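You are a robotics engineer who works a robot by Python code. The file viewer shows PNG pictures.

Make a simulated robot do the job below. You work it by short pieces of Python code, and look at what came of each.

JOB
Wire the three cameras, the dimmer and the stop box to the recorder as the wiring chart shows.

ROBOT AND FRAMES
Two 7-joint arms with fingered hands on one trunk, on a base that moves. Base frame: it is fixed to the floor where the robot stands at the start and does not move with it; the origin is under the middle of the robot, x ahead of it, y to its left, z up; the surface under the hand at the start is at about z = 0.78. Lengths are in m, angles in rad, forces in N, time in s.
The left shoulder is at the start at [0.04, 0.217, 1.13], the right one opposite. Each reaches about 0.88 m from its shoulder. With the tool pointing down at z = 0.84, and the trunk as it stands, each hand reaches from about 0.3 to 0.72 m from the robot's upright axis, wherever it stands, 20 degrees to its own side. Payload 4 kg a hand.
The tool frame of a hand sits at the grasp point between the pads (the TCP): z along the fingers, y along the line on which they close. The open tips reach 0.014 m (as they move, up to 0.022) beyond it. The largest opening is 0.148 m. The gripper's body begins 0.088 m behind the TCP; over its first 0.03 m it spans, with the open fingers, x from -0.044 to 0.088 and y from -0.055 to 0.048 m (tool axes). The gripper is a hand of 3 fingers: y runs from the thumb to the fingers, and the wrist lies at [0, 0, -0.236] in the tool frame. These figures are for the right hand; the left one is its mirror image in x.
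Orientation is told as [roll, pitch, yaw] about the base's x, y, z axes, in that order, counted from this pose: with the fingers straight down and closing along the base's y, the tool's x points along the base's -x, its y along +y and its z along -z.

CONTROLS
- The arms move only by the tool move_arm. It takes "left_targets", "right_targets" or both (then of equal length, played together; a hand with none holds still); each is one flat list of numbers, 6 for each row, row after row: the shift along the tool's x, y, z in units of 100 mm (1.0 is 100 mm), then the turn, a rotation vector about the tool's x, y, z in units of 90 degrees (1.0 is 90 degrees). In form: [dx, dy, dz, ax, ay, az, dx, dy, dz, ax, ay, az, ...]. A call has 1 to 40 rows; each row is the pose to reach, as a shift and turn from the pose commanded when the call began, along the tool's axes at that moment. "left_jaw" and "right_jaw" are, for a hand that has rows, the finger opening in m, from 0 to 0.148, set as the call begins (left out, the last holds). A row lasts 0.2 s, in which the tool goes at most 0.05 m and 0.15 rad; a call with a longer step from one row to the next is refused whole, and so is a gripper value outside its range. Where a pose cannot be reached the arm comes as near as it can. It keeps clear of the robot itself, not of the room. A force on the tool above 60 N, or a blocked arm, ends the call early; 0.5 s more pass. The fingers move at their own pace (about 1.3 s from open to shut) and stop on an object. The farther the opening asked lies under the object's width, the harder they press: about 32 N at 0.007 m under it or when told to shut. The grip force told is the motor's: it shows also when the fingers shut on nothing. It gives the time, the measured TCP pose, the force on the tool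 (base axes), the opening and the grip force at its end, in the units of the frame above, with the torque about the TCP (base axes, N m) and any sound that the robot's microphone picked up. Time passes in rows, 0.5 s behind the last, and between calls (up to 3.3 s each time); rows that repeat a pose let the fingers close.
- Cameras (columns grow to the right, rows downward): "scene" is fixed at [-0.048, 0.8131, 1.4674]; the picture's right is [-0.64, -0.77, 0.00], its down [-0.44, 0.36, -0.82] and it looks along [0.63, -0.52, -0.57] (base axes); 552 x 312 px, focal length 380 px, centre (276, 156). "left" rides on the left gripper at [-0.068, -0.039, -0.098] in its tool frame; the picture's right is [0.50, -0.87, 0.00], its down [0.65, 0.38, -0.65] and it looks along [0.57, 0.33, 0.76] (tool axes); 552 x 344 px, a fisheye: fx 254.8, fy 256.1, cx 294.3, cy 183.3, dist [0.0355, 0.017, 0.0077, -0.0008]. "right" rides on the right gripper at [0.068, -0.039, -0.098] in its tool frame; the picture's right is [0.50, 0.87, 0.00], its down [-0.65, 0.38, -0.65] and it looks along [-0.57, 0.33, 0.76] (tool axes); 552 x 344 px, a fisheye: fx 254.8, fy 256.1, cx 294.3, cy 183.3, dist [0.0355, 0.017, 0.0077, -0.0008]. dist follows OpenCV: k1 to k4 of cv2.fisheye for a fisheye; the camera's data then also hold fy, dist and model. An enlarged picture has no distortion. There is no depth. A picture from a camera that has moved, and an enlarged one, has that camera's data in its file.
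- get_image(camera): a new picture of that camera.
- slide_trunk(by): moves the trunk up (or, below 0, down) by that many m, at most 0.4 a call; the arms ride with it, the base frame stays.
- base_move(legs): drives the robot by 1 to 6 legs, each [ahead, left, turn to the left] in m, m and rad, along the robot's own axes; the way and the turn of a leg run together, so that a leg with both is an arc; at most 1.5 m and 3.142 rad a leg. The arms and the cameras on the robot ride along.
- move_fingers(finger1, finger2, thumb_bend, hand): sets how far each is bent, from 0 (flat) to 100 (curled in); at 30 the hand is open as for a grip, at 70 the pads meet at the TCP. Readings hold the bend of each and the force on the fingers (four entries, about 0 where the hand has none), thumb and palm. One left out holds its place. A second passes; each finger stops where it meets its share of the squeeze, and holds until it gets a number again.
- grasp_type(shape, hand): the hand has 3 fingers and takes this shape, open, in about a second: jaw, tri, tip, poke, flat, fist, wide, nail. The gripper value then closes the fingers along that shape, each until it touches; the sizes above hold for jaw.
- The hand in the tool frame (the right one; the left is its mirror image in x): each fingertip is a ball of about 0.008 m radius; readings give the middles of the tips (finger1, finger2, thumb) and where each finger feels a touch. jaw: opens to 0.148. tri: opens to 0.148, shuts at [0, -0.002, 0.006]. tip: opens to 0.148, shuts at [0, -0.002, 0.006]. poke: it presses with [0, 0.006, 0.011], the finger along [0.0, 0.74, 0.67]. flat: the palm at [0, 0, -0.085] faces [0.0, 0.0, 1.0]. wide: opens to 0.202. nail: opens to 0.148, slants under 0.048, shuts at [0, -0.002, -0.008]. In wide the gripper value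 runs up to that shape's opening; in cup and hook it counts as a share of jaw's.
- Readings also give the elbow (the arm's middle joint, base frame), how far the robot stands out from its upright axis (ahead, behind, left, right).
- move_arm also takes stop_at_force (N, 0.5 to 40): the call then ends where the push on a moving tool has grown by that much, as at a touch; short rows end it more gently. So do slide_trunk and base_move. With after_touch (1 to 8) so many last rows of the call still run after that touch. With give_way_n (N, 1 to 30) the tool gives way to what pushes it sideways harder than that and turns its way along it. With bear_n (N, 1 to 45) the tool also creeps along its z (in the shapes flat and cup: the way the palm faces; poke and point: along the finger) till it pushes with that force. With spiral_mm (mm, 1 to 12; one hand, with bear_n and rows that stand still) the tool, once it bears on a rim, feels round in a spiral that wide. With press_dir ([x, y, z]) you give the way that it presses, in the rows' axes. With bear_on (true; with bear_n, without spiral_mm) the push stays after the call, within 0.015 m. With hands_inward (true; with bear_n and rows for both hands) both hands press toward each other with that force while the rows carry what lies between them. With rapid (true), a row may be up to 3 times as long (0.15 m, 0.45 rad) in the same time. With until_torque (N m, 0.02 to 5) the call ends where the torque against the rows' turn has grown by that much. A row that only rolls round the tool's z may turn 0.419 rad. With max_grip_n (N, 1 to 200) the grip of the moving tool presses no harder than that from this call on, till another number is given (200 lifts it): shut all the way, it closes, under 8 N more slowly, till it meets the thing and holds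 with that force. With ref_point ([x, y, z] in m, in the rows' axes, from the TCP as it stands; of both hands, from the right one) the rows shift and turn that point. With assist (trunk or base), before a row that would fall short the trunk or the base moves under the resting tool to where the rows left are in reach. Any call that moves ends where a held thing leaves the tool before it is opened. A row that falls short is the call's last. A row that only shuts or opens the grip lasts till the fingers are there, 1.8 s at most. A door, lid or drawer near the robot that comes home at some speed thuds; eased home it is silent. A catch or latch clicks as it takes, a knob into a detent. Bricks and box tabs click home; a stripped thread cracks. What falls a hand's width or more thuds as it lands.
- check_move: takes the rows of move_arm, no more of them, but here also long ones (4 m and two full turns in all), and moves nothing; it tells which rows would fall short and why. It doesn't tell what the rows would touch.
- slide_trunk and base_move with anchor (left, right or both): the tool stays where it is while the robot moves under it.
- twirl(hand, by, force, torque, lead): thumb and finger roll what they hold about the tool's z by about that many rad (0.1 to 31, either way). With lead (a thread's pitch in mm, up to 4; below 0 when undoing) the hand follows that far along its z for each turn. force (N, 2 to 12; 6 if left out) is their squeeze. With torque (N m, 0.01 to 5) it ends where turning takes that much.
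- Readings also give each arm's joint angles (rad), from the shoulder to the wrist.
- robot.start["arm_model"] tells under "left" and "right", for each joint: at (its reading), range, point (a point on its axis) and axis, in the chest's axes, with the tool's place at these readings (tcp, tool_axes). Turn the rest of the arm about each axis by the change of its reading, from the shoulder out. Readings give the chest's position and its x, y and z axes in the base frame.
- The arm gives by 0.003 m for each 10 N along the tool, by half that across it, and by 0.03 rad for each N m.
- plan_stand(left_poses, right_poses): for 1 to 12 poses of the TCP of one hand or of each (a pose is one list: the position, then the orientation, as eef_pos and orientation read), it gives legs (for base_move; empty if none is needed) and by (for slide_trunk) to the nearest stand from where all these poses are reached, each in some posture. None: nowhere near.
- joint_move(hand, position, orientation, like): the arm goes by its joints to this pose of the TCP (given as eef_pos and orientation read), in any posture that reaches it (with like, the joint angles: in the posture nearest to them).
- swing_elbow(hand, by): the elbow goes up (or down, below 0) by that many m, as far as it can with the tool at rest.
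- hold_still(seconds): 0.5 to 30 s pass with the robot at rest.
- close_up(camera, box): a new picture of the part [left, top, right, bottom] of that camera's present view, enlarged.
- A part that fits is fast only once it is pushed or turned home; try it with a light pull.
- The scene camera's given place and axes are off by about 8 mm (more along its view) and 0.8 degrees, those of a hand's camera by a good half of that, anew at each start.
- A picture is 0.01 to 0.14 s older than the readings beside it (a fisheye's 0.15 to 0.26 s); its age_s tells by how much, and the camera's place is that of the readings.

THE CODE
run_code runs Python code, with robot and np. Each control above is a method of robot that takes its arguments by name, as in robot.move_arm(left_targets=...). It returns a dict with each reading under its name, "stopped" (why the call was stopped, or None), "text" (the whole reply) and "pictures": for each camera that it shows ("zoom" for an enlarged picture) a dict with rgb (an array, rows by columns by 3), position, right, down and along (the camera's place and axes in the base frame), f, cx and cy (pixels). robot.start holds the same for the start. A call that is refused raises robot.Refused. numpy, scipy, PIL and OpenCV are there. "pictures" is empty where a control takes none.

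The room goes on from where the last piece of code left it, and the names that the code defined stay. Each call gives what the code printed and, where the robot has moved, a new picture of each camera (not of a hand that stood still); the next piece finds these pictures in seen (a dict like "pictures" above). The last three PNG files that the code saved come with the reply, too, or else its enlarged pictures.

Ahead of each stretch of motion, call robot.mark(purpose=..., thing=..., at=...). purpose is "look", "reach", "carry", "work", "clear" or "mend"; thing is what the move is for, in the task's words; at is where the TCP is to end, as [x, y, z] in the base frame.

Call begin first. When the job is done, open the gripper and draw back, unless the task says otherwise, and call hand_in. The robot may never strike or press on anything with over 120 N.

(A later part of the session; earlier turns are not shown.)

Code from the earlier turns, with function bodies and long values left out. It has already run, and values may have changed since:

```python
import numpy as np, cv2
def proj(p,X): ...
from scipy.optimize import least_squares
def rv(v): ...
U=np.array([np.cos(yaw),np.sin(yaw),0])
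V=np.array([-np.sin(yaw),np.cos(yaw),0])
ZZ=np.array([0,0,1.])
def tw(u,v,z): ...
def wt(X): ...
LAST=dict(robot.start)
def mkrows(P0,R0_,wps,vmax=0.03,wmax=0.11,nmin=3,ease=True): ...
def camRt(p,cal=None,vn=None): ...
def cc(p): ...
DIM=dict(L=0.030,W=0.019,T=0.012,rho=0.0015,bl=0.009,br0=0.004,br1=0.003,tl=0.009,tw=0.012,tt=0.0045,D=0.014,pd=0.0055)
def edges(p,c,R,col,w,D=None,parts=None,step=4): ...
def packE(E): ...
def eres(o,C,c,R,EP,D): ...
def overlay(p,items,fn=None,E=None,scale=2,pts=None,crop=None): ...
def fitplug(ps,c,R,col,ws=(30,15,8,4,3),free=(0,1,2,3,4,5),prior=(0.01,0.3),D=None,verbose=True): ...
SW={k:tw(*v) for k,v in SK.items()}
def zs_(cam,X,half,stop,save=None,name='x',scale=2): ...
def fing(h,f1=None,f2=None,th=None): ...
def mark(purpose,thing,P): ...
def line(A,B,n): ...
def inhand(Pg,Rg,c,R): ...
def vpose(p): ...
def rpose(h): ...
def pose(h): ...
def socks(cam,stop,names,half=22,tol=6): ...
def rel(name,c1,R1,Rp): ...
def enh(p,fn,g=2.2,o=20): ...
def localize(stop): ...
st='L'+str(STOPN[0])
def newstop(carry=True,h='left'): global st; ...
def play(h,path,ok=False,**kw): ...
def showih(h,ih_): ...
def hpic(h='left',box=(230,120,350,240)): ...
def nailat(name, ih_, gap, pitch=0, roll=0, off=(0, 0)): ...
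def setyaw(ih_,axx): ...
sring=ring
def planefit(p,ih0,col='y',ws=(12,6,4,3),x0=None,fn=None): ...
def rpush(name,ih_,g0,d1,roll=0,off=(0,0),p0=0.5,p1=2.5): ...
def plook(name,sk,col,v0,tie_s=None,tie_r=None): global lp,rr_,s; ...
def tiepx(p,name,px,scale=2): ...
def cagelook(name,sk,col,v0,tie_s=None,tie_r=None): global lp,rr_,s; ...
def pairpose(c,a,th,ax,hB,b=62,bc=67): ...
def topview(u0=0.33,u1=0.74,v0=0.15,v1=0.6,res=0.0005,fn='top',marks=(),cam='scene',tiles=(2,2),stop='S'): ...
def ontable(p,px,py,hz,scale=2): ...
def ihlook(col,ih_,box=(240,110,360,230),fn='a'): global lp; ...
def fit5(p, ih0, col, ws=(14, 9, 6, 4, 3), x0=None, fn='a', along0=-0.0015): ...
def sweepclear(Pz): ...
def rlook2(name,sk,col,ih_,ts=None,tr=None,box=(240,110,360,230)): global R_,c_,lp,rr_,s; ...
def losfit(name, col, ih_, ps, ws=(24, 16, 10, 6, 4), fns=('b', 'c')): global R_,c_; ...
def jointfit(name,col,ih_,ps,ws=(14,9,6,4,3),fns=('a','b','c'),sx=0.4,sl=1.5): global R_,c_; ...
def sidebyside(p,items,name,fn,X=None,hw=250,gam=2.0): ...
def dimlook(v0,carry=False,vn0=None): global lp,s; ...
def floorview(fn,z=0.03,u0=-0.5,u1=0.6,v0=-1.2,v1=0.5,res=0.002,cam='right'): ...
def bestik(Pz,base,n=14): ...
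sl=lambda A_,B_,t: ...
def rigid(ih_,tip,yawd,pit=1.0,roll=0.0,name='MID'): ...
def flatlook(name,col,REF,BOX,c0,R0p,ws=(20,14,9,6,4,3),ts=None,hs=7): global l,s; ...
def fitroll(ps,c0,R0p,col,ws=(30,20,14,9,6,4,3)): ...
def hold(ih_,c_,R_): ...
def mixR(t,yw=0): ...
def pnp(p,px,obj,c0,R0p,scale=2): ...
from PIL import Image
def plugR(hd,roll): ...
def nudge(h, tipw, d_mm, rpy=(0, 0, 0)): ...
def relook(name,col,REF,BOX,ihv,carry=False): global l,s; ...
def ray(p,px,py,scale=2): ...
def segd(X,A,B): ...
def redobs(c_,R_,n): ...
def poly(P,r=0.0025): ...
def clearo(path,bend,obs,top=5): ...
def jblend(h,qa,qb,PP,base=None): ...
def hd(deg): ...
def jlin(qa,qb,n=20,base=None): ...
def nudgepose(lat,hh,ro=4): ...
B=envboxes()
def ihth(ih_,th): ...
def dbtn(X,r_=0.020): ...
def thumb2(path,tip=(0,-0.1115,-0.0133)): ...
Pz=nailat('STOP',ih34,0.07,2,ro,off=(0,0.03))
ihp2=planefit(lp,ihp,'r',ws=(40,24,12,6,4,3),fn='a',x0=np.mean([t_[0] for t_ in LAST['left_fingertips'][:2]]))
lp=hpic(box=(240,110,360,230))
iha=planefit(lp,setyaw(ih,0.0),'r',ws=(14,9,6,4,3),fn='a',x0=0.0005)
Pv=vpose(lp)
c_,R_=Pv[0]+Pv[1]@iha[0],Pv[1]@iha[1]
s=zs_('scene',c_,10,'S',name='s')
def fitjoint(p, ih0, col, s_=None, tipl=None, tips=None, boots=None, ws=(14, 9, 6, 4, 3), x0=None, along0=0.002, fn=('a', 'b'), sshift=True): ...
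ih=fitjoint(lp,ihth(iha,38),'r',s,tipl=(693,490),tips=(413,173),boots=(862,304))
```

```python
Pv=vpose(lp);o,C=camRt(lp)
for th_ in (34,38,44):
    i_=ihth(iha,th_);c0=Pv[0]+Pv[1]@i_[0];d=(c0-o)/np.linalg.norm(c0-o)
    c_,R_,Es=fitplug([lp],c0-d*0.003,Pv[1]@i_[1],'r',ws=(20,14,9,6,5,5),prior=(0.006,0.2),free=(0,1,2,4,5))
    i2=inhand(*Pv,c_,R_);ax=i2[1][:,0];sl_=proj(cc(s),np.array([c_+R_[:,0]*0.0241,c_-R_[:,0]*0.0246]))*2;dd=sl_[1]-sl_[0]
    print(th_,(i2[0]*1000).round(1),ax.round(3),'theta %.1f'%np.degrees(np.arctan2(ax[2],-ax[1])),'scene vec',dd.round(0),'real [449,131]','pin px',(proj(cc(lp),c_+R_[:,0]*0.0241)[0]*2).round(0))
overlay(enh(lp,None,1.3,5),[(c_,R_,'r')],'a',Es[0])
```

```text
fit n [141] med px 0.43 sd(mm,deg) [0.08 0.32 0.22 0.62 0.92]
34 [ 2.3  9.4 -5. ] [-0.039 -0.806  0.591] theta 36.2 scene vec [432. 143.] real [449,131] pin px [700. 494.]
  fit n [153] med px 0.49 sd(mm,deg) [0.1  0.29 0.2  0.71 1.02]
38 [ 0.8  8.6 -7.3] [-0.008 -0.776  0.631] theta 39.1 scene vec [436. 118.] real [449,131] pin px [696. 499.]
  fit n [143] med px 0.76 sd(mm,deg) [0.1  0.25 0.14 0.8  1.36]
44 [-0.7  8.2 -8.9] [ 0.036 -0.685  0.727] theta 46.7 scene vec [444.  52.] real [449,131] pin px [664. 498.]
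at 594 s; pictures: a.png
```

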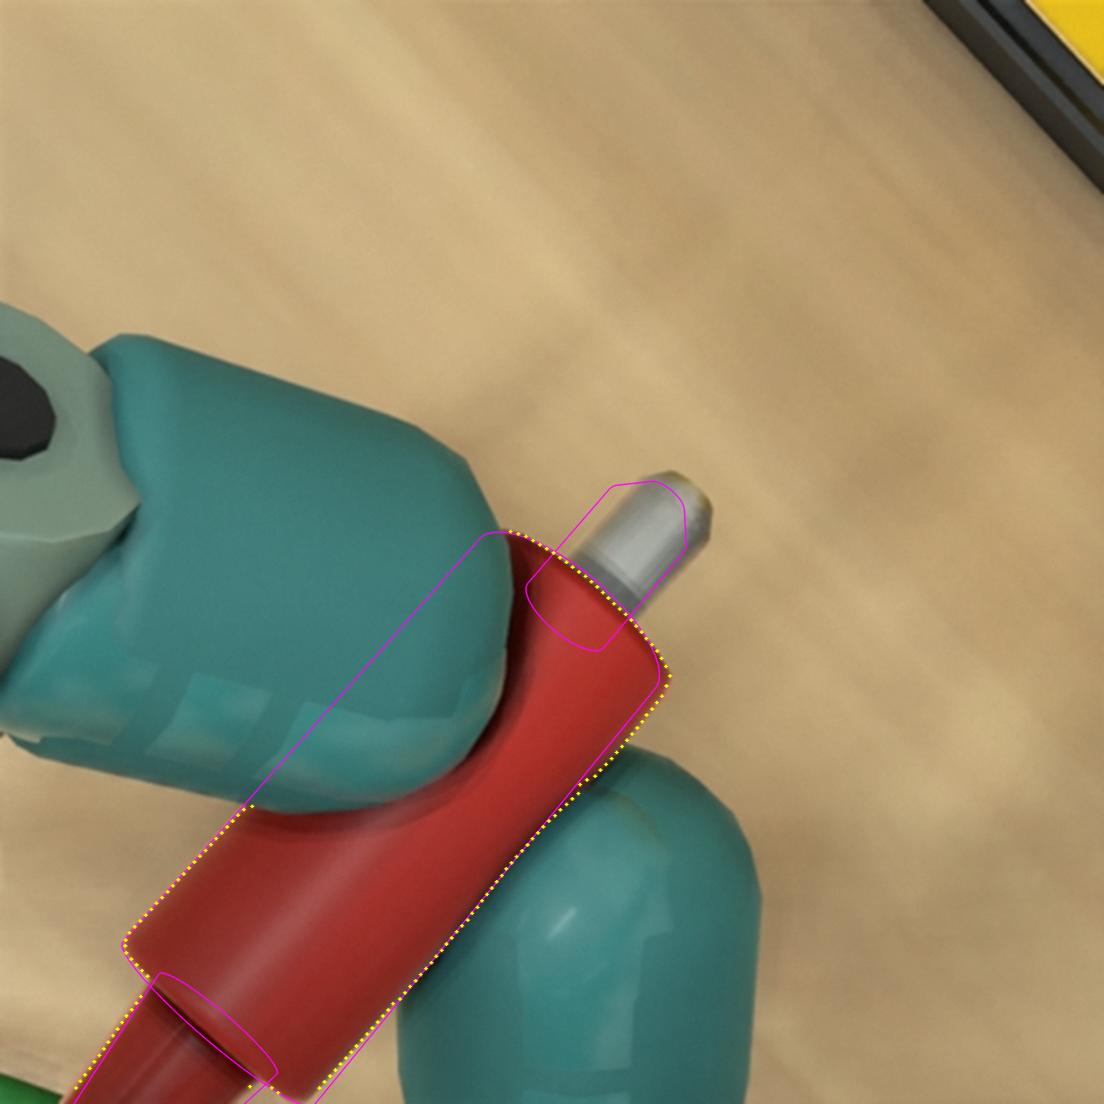

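```python
def mkih(c_mm,th,axx):
    ax=np.array([axx,-np.cos(np.radians(th)),np.sin(np.radians(th))]);ax/=np.linalg.norm(ax);z=np.array([1.,0,0]);z-=ax*(z@ax);z/=np.linalg.norm(z);return np.array(c_mm)*1e-3,np.stack([ax,np.cross(z,ax),z],1)
ih=mkih((0.6,8.55,-7.35),37.6,-0.025)
P0=pose('left')
for ro in (30,32,34):
    Pi=nailat('STOP',ih,0.0075,2,ro);M=nailat('STOP',ih,0.03,2,ro,off=(0,0.008))
    path=mkrows(*P0,[M,Pi],vmax=0.012)
    print(ro,len(path),thumb2(path+[nailat('STOP',ih,g,2,ro) for g in (0,-0.004,-0.008)]),wt(Pi[0]+Pi[1]@np.array([0,-0.1115,-0.0133])))
newstop(False,'left');lf=zs_('left',SW['STOP']+ZZ*0.02,80,st,name='lf')
s=zs_('scene',SW['STOP']+ZZ*0.02+U*0.02,24,'S',name='s')
def circ(c_,r__,n=40): t=np.linspace(0,2*np.pi,n);return c_+r__*(np.cos(t)[:,None]*U+np.sin(t)[:,None]*V)
lo,hi=B['stop'];top=np.array([tw(lo[0],lo[1],hi[2]),tw(hi[0],lo[1],hi[2]),tw(hi[0],hi[1],hi[2]),tw(lo[0],hi[1],hi[2]),tw(lo[0],lo[1],hi[2])])
pts=[sring('STOP'),circ(tw(0.766,-0.153,0.895),0.02),top]
overlay(lf,[],'a',pts=pts);overlay(s,[],'b',pts=pts)
```

```text
30 7 [('button', np.float64(13.2)), ('stop', np.float64(14.7)), ('MID', np.float64(18.2))] [ 0.7778 -0.1936  0.9032]
32 7 [('stop', np.float64(13.2)), ('button', np.float64(15.1)), ('MID', np.float64(15.6))] [ 0.7779 -0.1959  0.9017]
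34 7 [('stop', np.float64(11.7)), ('MID', np.float64(12.9)), ('button', np.float64(17.0))] [ 0.7779 -0.1981  0.9002]
at 594 s; pictures: a.png, b.png
```

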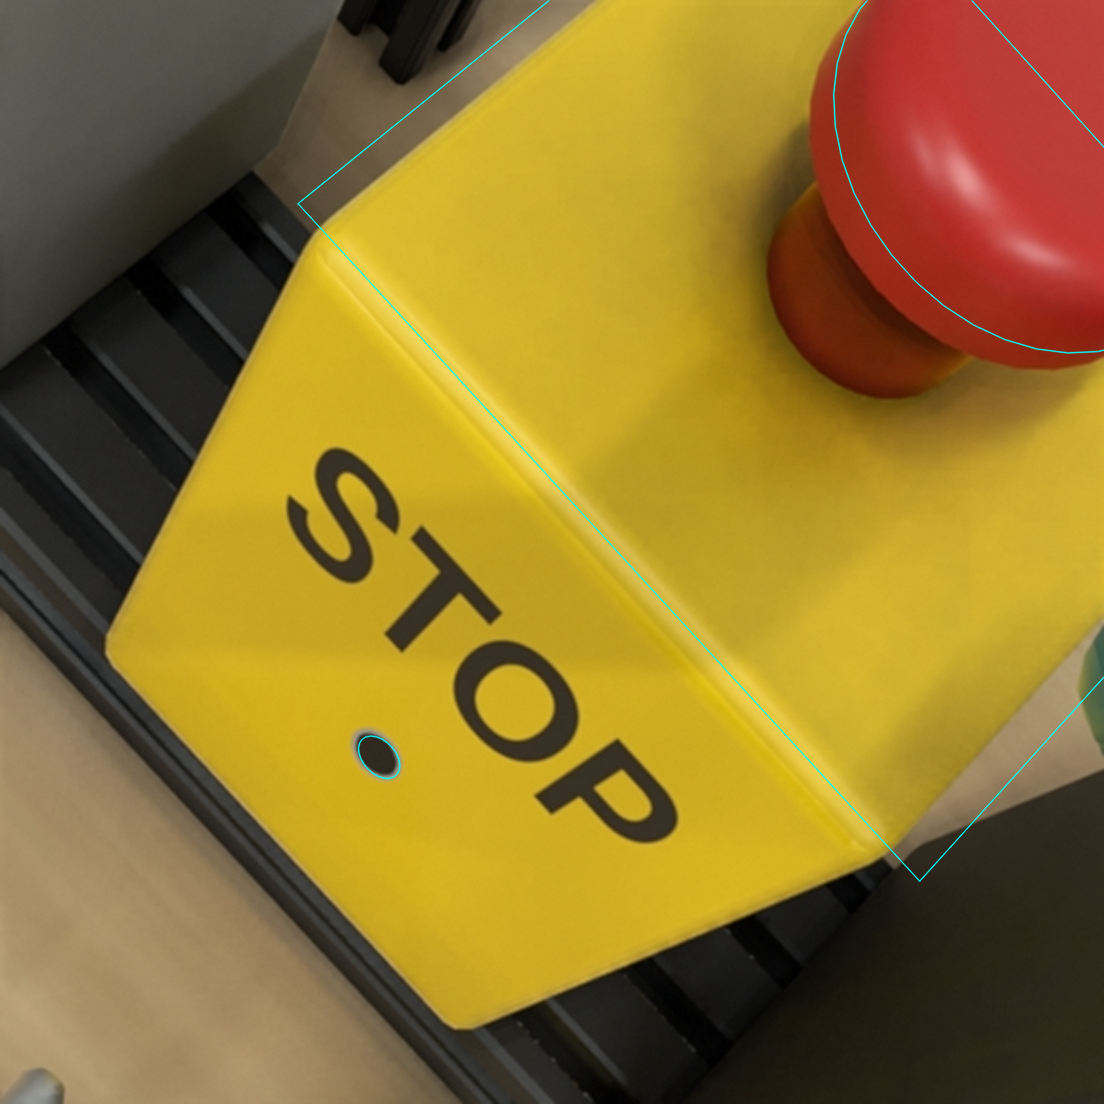

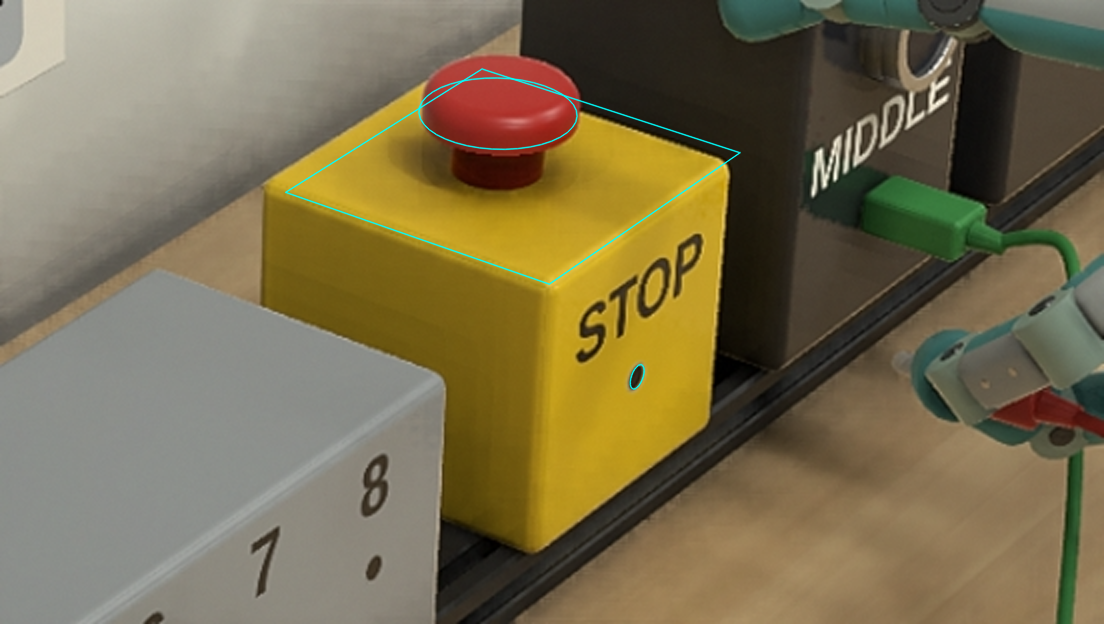

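```python
ro=32
Pi=nailat('STOP',ih,0.0075,2,ro);M=nailat('STOP',ih,0.03,2,ro,off=(0,0.008))
path=mkrows(*P0,[M,Pi],vmax=0.012)
mark('carry','red plug',Pi[0])
r=play('left',path+[Pi]*3);print(LAST['left_touch'])
def pinlook(name,col,ih_):
    global lp,s
    newstop(False,'left');socks('left',st,[name],tol=7);localize(st)
    lp=hpic(box=(250,115,360,225));s=zs_('scene',SW[name]-U*0.016,7,'S',name='s');Pv=vpose(lp);c_,R_=Pv[0]+Pv[1]@ih_[0],Pv[1]@ih_[1];rel(name,c_,R_,R_);print('  axis',wt(R_[:,0]))
    overlay(enh(lp,None,1.4,5),[(c_,R_,col)],'a',pts=[sring(name)]);overlay(enh(s,None,1.4,5),[(c_,R_,col)],'b',pts=[sring(name)]);return c_,R_
c_,R_=pinlook('STOP','r',ih)
```

```text
t 596.3 stopped None | uvz [ 0.7009 -0.1537  0.8341] F(uvz) [-0.1  0.2 -0.3] T [ 0.03 -0.01  0.03] w 0.102 gf 10.3
   q [1.192, 0.752, -1.421, 1.651, 1.086, -1.969, -1.555] elb [ 0.403 -0.01   1.022] bend [73.0, 73.0, 0.0] ff [10.1, 9.8, 0.0, 0.0, 0.1, 0.0] tips [[-0.0102, 0.0045, -0.0106], [0.0112, 0.0044, -0.0103], [-0.0009, -0.1116, -0.0145]]
   > left joints allow a turn about the tool's z of: [1.571, -6.109]
   err mm(uvz) [ 0.9 -1.2  0.7] deg [-0.   -0.18  0.24] rows 10
[[-0.0064, 0.005, -0.0079], [0.0056, 0.0054, -0.008], None]
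  s STOP [ 14.9 -11.6]
  loc L176 [-0.7  0.5  0.1] [-0.05 -0.06 -0.  ] res 0.3
tip - socket (u,v,z) mm [-6.96 -1.49 -1.3 ]  roll/pitch/yaw deg [0. 0. 0.]
  axis [ 0.9994 -0.0008  0.0349]
at 596 s; pictures: scene, left, a.png, b.png
```

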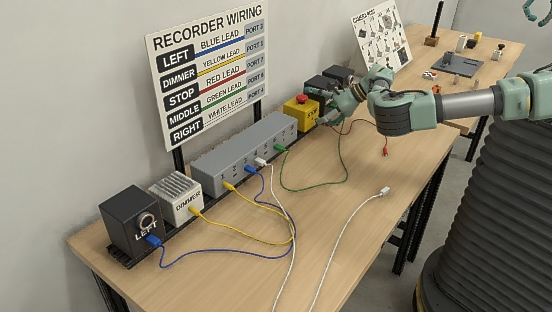

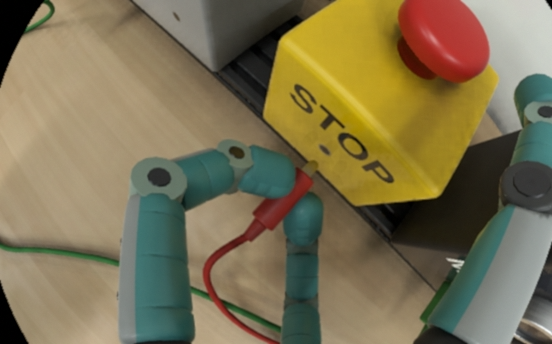

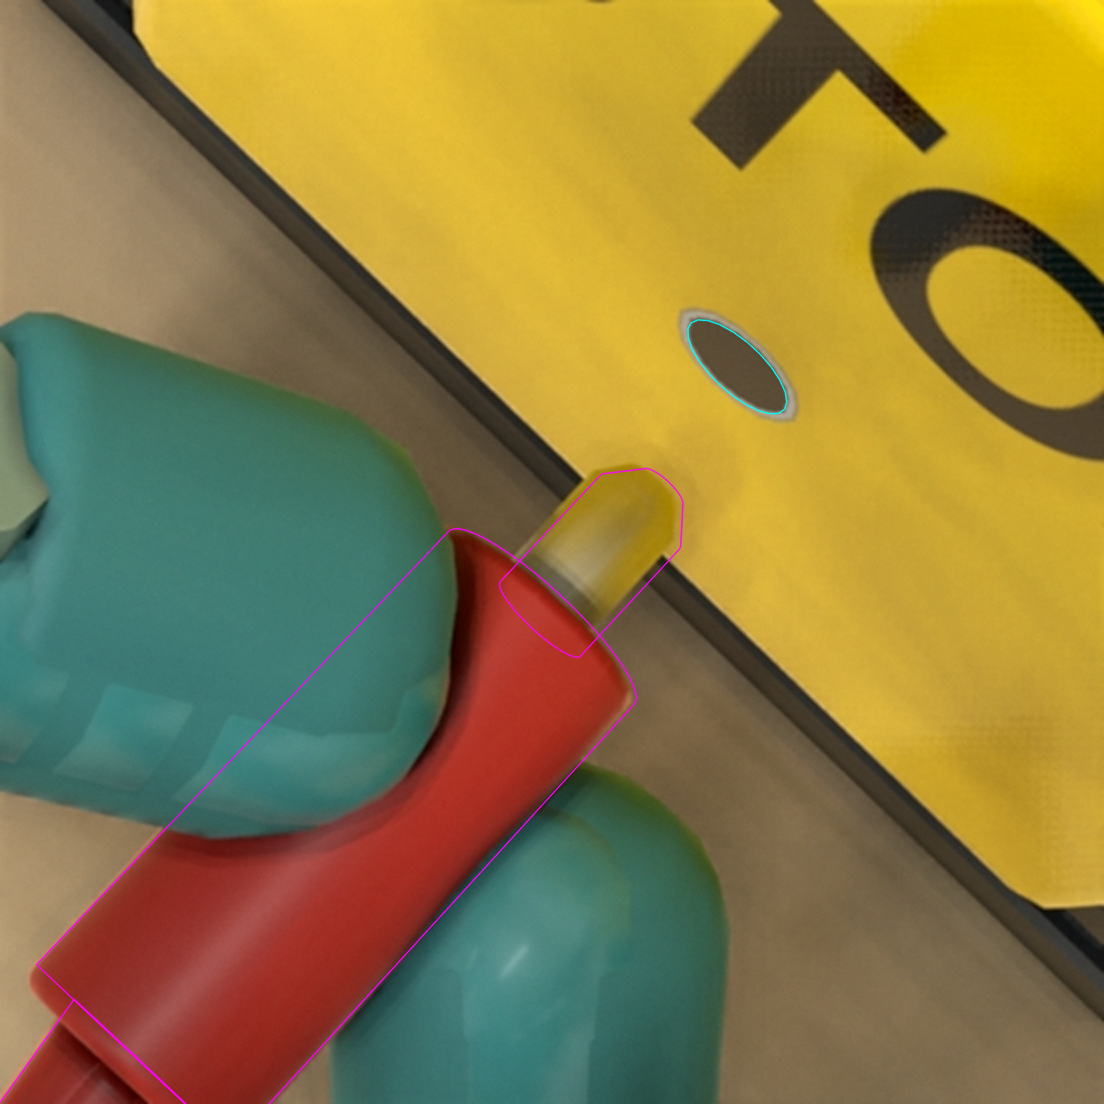

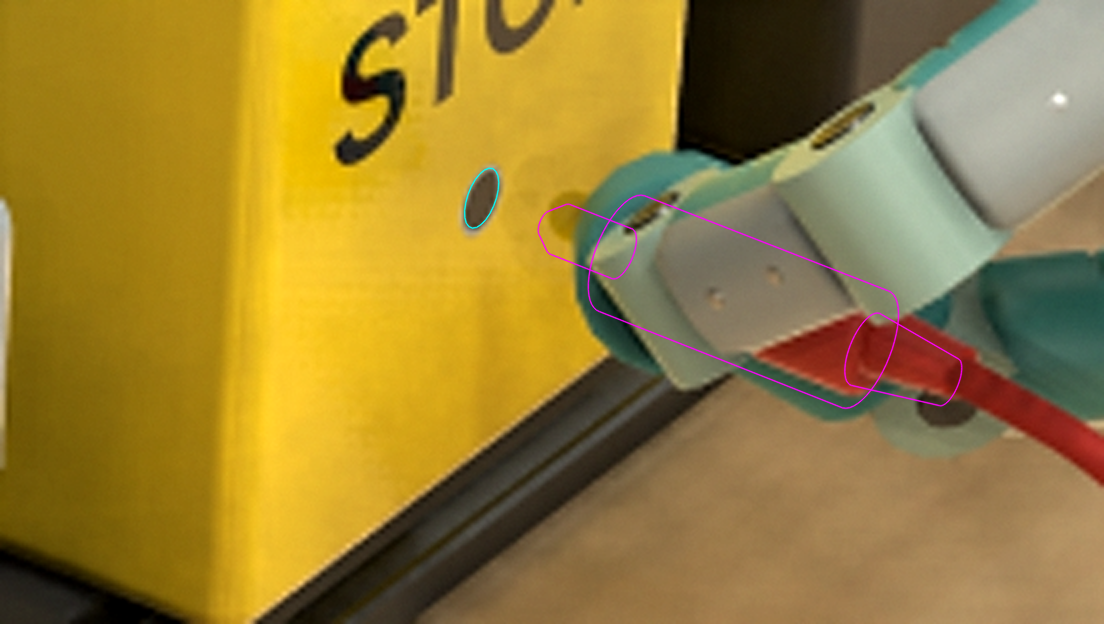

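```python
def tri(prs):
    A_=np.zeros((3,3));b_=np.zeros(3);rs=[ray(p,*q_) for p,q_ in prs]
    for o,d in rs: M_=np.eye(3)-np.outer(d,d);A_+=M_;b_+=M_@o
    X=np.linalg.solve(A_,b_);return X,[round(float(np.linalg.norm(np.cross(X-o,d)))*1000,2) for o,d in rs]
def big(p,cx,cy,hw,fn,marks=(),sc=8):
    I=enh(p,None,1.6,5)['rgb'];x0,y0=int(cx/2-hw),int(cy/2-hw);J=cv2.resize(I[y0:y0+2*hw,x0:x0+2*hw],None,fx=sc,fy=sc,interpolation=cv2.INTER_CUBIC)
    for X in marks: uv=proj(cc(p),X);[cv2.circle(J,(int((u_[0]-x0+0.5)*sc),int((u_[1]-y0+0.5)*sc)),2,(0,255,255),-1) for u_ in uv]
    Image.fromarray(J).save(fn+'.png');print(fn,'origin(2x px)',x0*2,y0*2,'factor',sc/2)
tipm=c_+R_[:,0]*0.0241
print('model px',proj(cc(lp),tipm)*2+0.5,proj(cc(s),tipm)*2+0.5,'socket',proj(cc(s),SW['STOP'])*2+0.5)
big(s,530,210,50,'a',[tipm,sring('STOP')],sc=10);big(lp,660,460,90,'b',[tipm,sring('STOP')],sc=6)
X,e=tri([(lp,(661,478)),(s,(550,211))]);print((wt(X-SW['STOP'])*1000).round(2),e)
```

```text
model px [[662.0256 487.2999]] [[544.9651 223.1234]] socket [[481.1716 197.6786]]
a origin(2x px) 430 110 factor 5.0
b origin(2x px) 480 280 factor 3.0
[-7.53 -1.06  0.61] [0.19, 0.19]
at 596 s; pictures: a.png, b.png
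```

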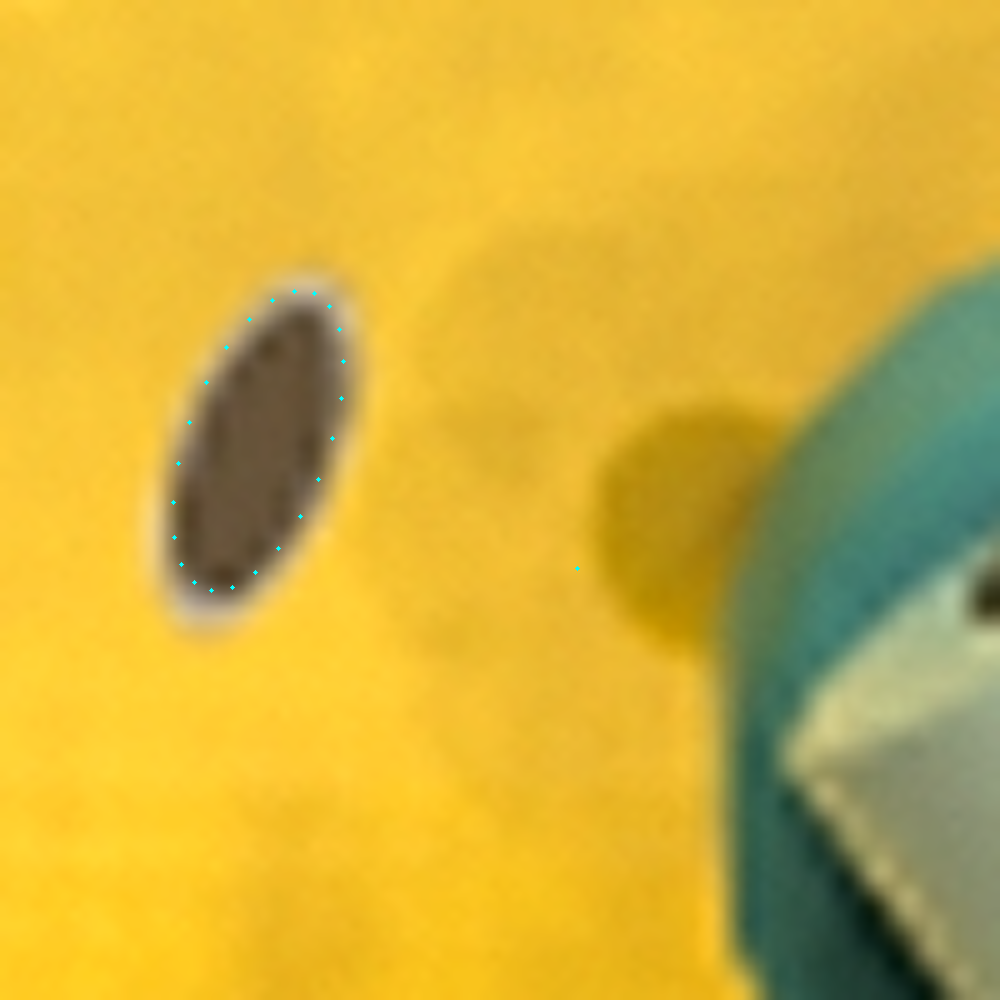

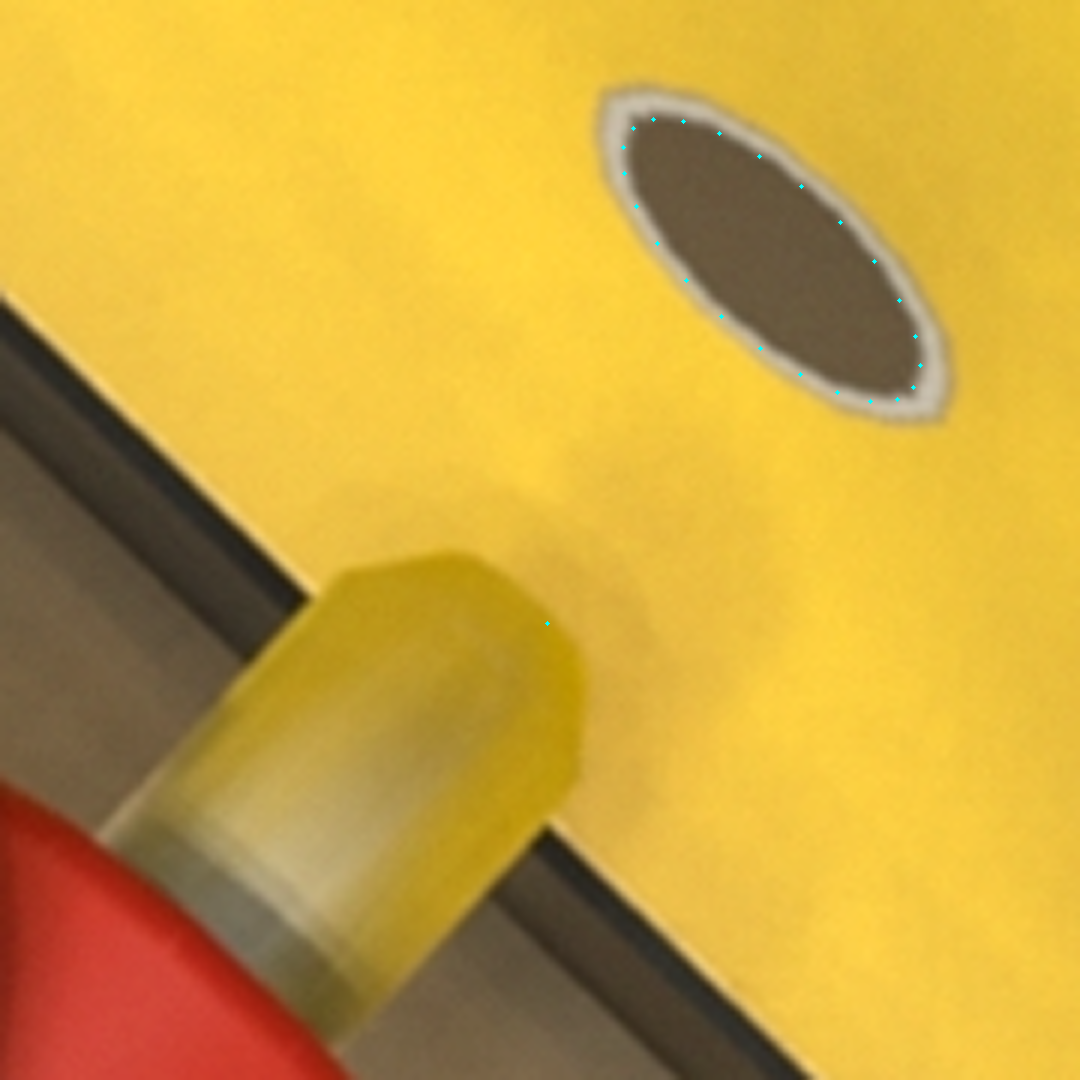

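```python
X,e=tri([(lp,(649,487)),(s,(553,208))]);print((wt(X-SW['STOP'])*1000).round(2),e)
o,d=ray(lp,649,487);print('hand LOS',wt(d).round(2));o,d=ray(s,553,208);print('scene LOS',wt(d).round(2))
i2=fit5(lp,ih,'r',ws=(14,9,6,4,3),fn='a',along0=0.002)
```

```text
[-8.28 -0.81  1.22] [0.06, 0.06]
hand LOS [ 0.33 -0.06 -0.94]
scene LOS [ 0.44 -0.75 -0.49]
  theta_rel 37.5 axis.x -0.030 balls along 1.43 up 4.98  n 139 med 0.40 dil 0.4 centre [ 0.6  8.6 -7.4] pin tip [ -0.2 -10.5   7.3]
at 596 s; pictures: a.png
```

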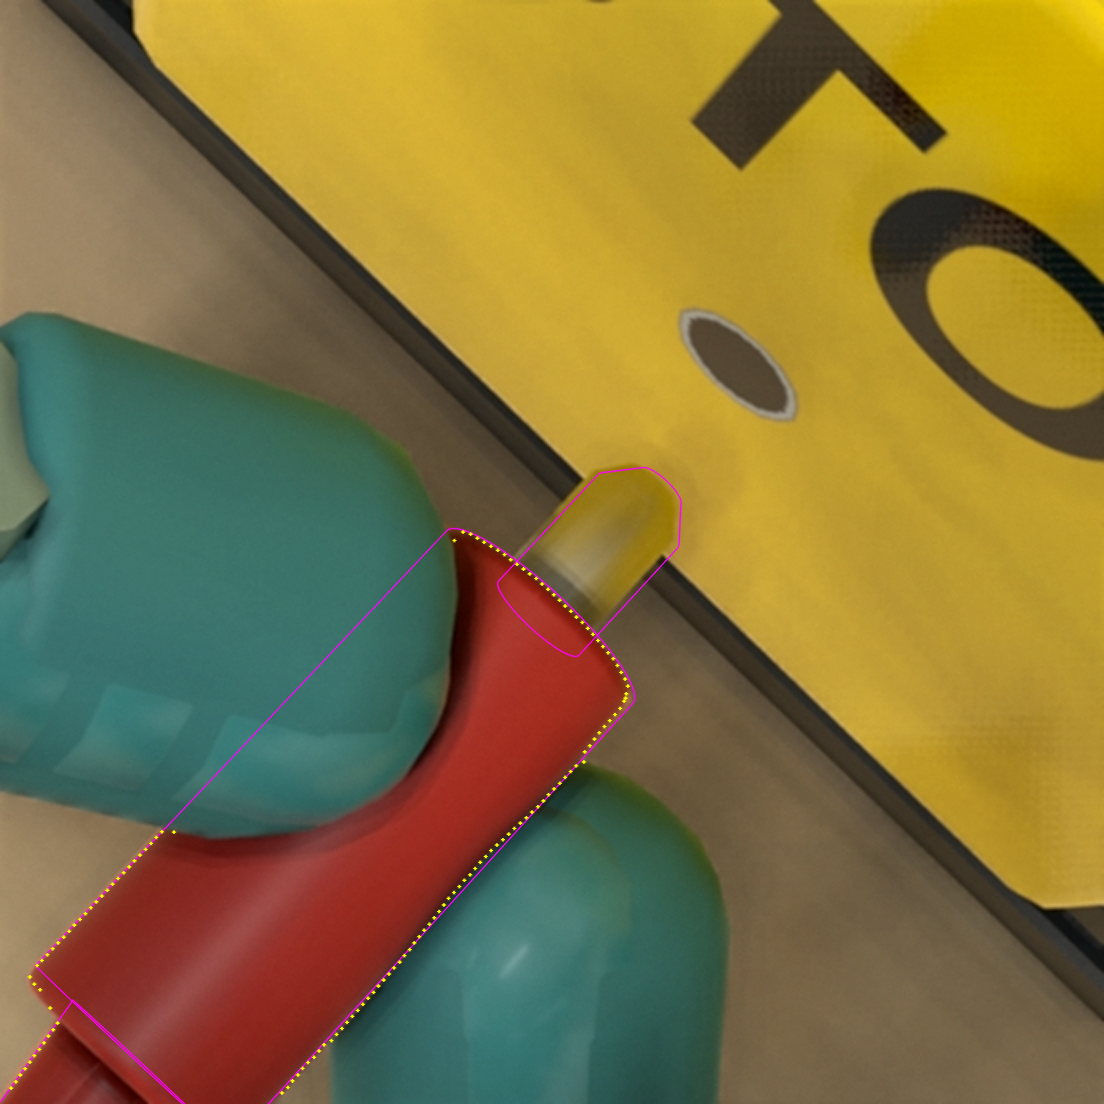

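```python
P0=pose('left');A=(P0[0]+tw(0.004,0.0009,-0.0010),P0[1]);Bp=(A[0]+U*0.0062,A[1]);rp0=rpose('left')
mark('work','red plug',Bp[0])
r=play('left',line(P0,A,2)+[A]+line(A,Bp,4)+[Bp]*2);print('moved',wt(rpose('left')[0]-rp0[0])*1000,LAST['left_touch'])
stS=st
def pinlook2(name,col,ih_,vn=None):
    global lp,s
    newstop(True,'left')
    lp=hpic(box=(250,115,360,225));s=zs_('scene',SW[name]-U*0.016,7,'S',name='s')
    i2=fit5(lp,ih_,col,ws=(14,9,6,4,3),fn=None,along0=0.002)
    Pv=vpose(lp);c_,R_=Pv[0]+Pv[1]@i2[0],Pv[1]@i2[1];rel(name,c_,R_,R_);print('  axis',wt(R_[:,0]))
    overlay(enh(lp,None,1.4,5),[(c_,R_,col)],'a',pts=[sring(name)]);overlay(enh(s,None,1.4,5),[(c_,R_,col)],'b',pts=[sring(name)]);return i2
ih=pinlook2('STOP','r',i2)
```

```text
t 598.2 stopped None | uvz [ 0.7101 -0.1527  0.833 ] F(uvz) [-2.9  0.8 -0.3] T [-0.01  0.04 -0.02] w 0.1023 gf 10.4
   q [1.196, 0.74, -1.422, 1.604, 1.063, -1.923, -1.597] elb [ 0.405 -0.014  1.026] bend [73.0, 73.0, 0.0] ff [10.6, 10.6, 0.0, 0.0, 0.0, 0.0] tips [[-0.0102, 0.0045, -0.0106], [0.0113, 0.0046, -0.0107], [-0.0009, -0.1116, -0.0145]]
   > left joints allow a turn about the tool's z of: [1.571, -6.283]
   err mm(uvz) [-1.   0.1 -0.1] deg [-0.  0. -0.] rows 9
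moved [ 9.183   0.9865 -1.1   ] [[-0.0059, 0.0064, -0.0071], [0.0058, 0.0062, -0.0076], None]
  theta_rel 35.3 axis.x -0.054 balls along 1.64 up 5.54  n 137 med 0.72 dil -1.0 centre [ 0.7  9.1 -7.1] pin tip [ -0.6 -10.5   6.8]
tip - socket (u,v,z) mm [ 1.23  0.81 -1.24]  roll/pitch/yaw deg [0. 0. 0.]
  axis [0.9967 0.0004 0.0813]
at 598 s; pictures: scene, left, a.png, b.png
```

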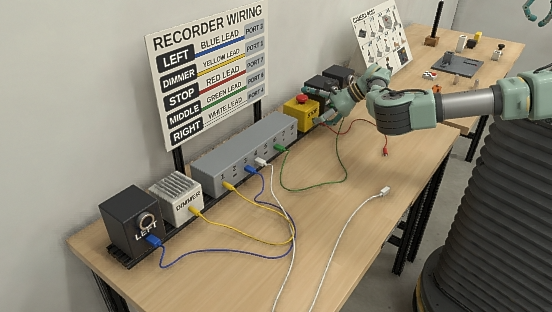

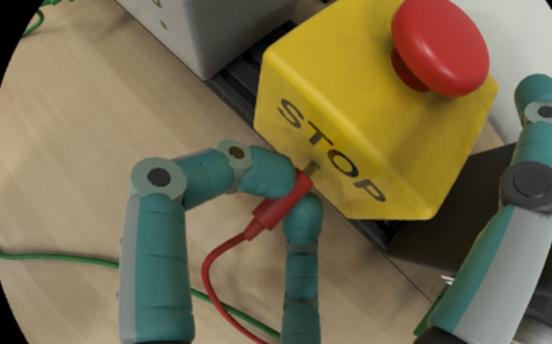

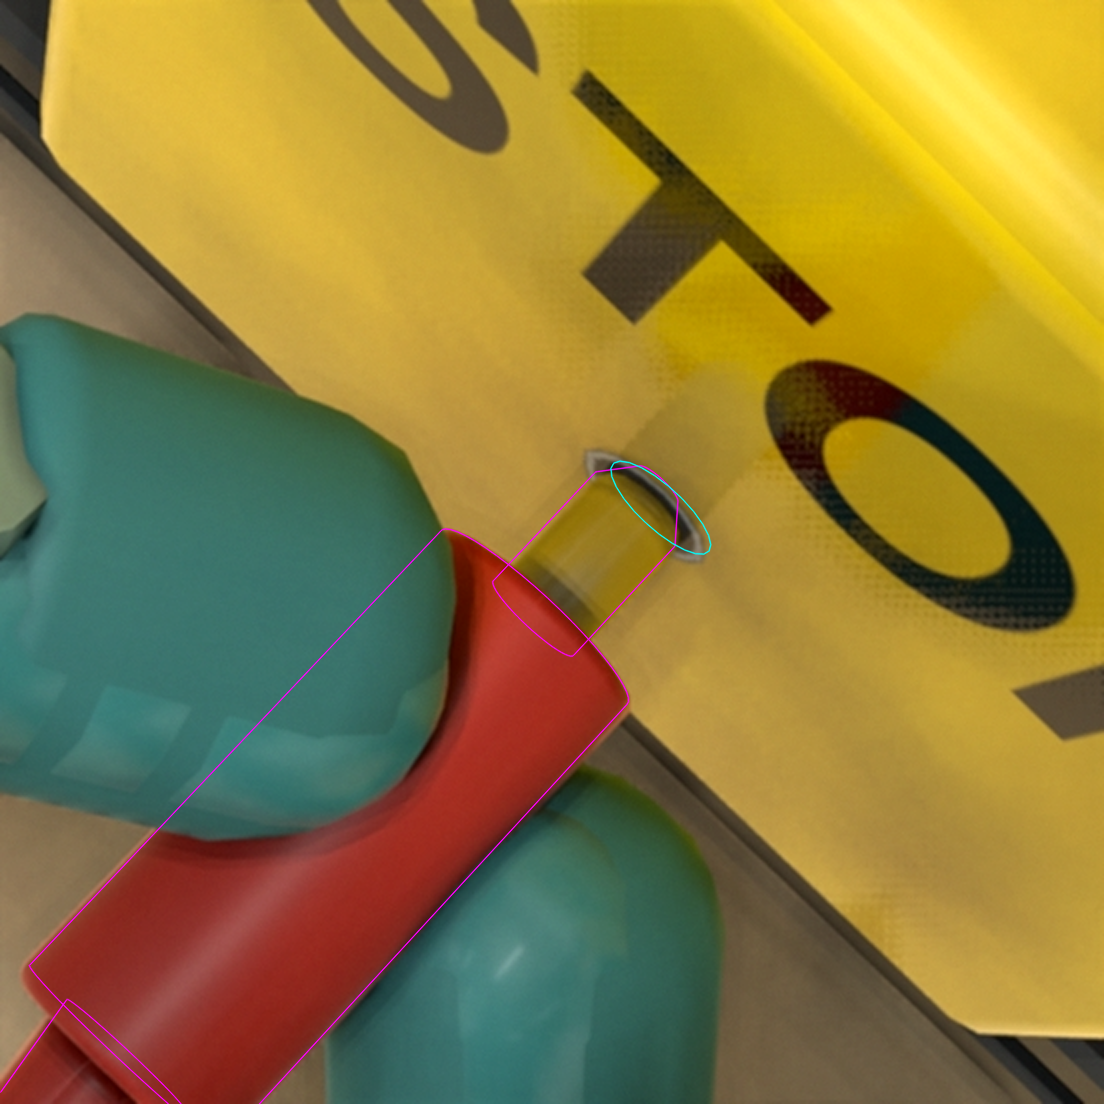

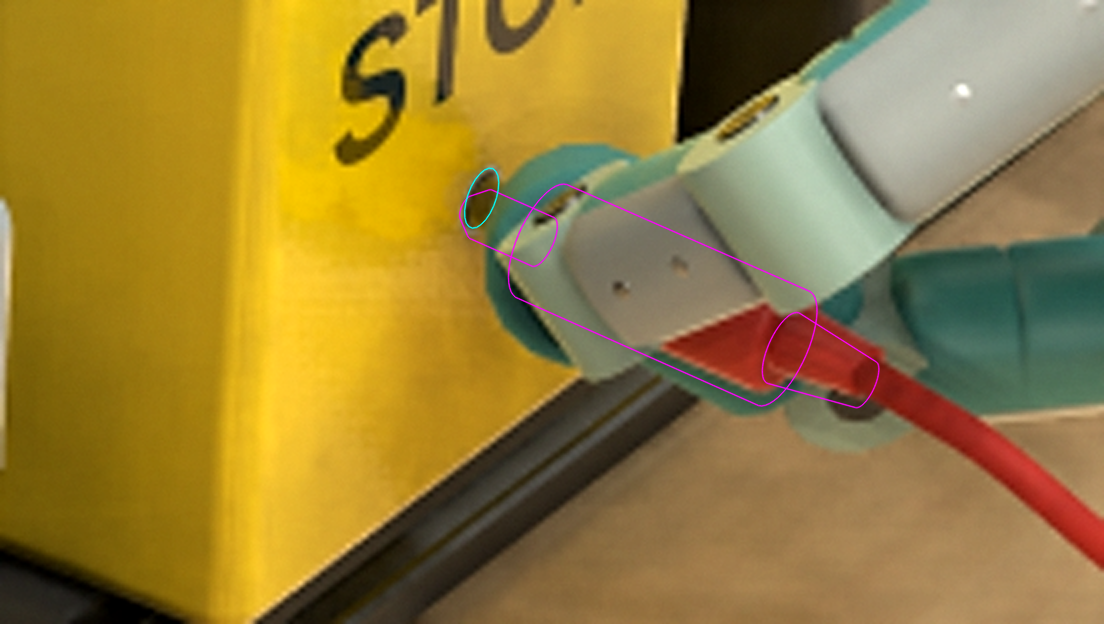

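```python
upv=rv(U*np.radians(ro))@ZZ
def rstep(du,dup,dv=0.0,n=3):
    P0=pose('left');Bp=(P0[0]+(U*du+upv*dup+V*dv)*1e-3,P0[1]);rp0=rpose('left')
    mark('work','red plug',Bp[0])
    r=play('left',line(P0,Bp,n)+[Bp]);print('moved',wt(rpose('left')[0]-rp0[0])*1000,LAST['left_touch'])
def expo(p,name):
    # exposed length of the pin, read along the plug's axis in the hand picture
    pass
rstep(3.5,1.2)
ih=pinlook2('STOP','r',ih)
```

```text
t 599.1 stopped None | uvz [ 0.713  -0.1529  0.8328] F(uvz) [-4.8 -0.5 -0.2] T [-0.02  0.   -0.02] w 0.1033 gf 10.9
   q [1.199, 0.735, -1.421, 1.593, 1.063, -1.918, -1.604] elb [ 0.406 -0.017  1.023] bend [73.0, 73.0, 1.0] ff [11.0, 11.0, 0.1, 0.1, 0.0, 0.0] tips [[-0.0111, 0.0056, -0.0104], [0.0113, 0.0046, -0.0107], [-0.0009, -0.1116, -0.0145]]
   > left joints allow a turn about the tool's z of: [1.571, -6.283]
   err mm(uvz) [-0.6  0.4 -1.2] deg [ 0.03 -0.01  0.07] rows 4
moved [ 2.9367 -0.1898 -0.2   ] [[-0.0061, 0.006, -0.0068], [0.0059, 0.0067, -0.0063], None]
  theta_rel 36.3 axis.x -0.043 balls along 2.12 up 4.79  n 133 med 0.30 dil -0.2 centre [ 0.2  9.6 -7.9] pin tip [-0.8 -9.8  6.3]
tip - socket (u,v,z) mm [ 2.19  0.13 -1.41]  roll/pitch/yaw deg [0. 0. 0.]
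  axis [0.9983 0.0002 0.0585]
at 599 s; pictures: scene, a.png, b.png
```

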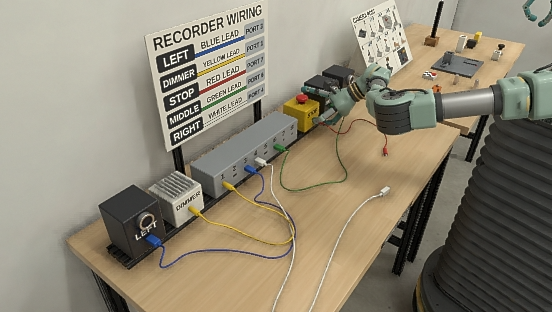

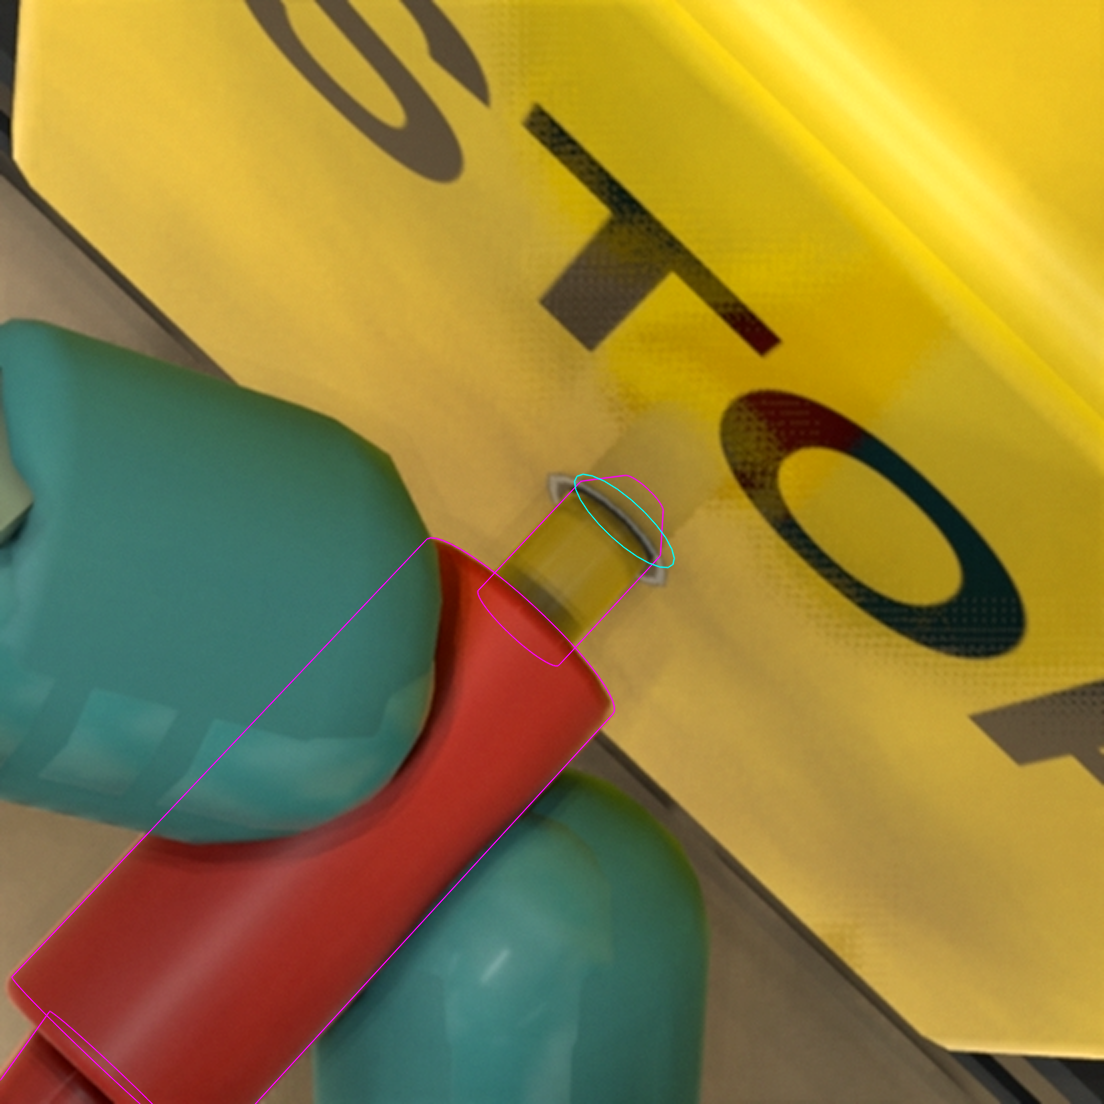

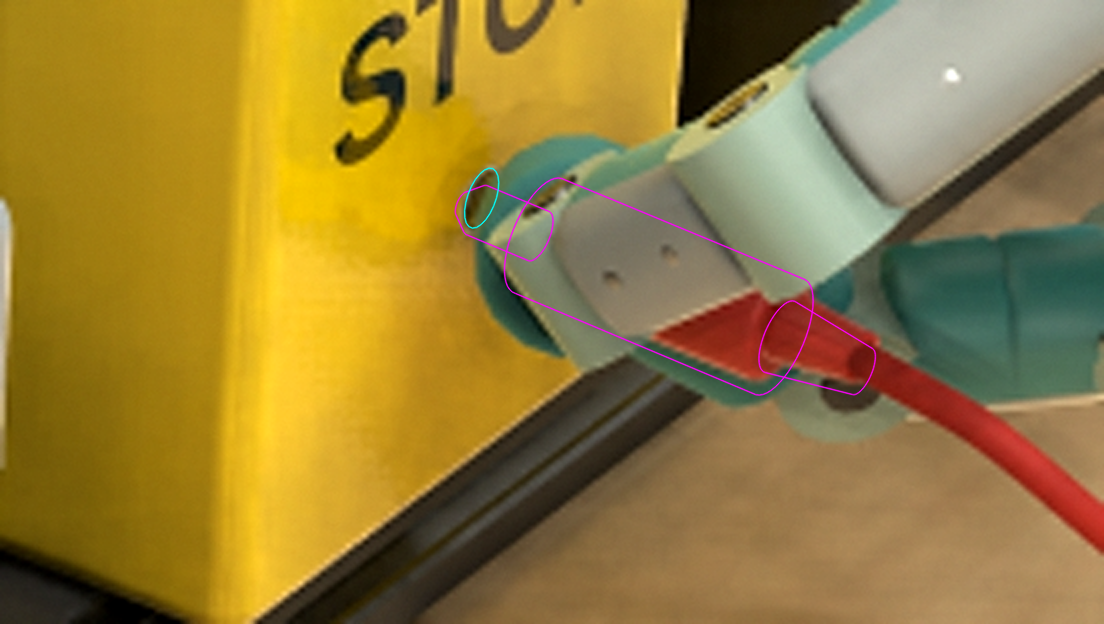

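```python
rstep(3.5,1.0)
ih=pinlook2('STOP','r',ih)
```

```text
t 600.0 stopped None | uvz [ 0.7138 -0.1538  0.8332] F(uvz) [-7.3 -0.2  0.4] T [-0.02 -0.01 -0.03] w 0.1043 gf 11.3
   q [1.203, 0.73, -1.421, 1.58, 1.061, -1.909, -1.614] elb [ 0.41  -0.02   1.026] bend [73.0, 73.0, 1.0] ff [11.5, 11.2, 0.1, 0.0, 0.0, 0.0] tips [[-0.0115, 0.0069, -0.0098], [0.0108, 0.0051, -0.0099], [-0.0009, -0.1116, -0.0145]]
   > left joints allow a turn about the tool's z of: [1.571, -6.283]
   err mm(uvz) [-2.7 -0.4 -0.4] deg [-0.09  0.06 -0.11] rows 4
moved [ 0.8093 -0.9138  0.4   ] [[-0.0061, 0.0071, -0.0067], [0.0061, 0.0075, -0.0066], None]
  theta_rel 37.1 axis.x -0.038 balls along 2.59 up 3.37  n 125 med 0.53 dil 1.7 centre [-0.3 10.1 -8.7] pin tip [-1.2 -9.1  5.8]
tip - socket (u,v,z) mm [ 4.29  0.46 -0.69]  roll/pitch/yaw deg [0. 0. 0.]
  axis [0.999  0.0043 0.045 ]
at 600 s; pictures: scene, a.png, b.png
```

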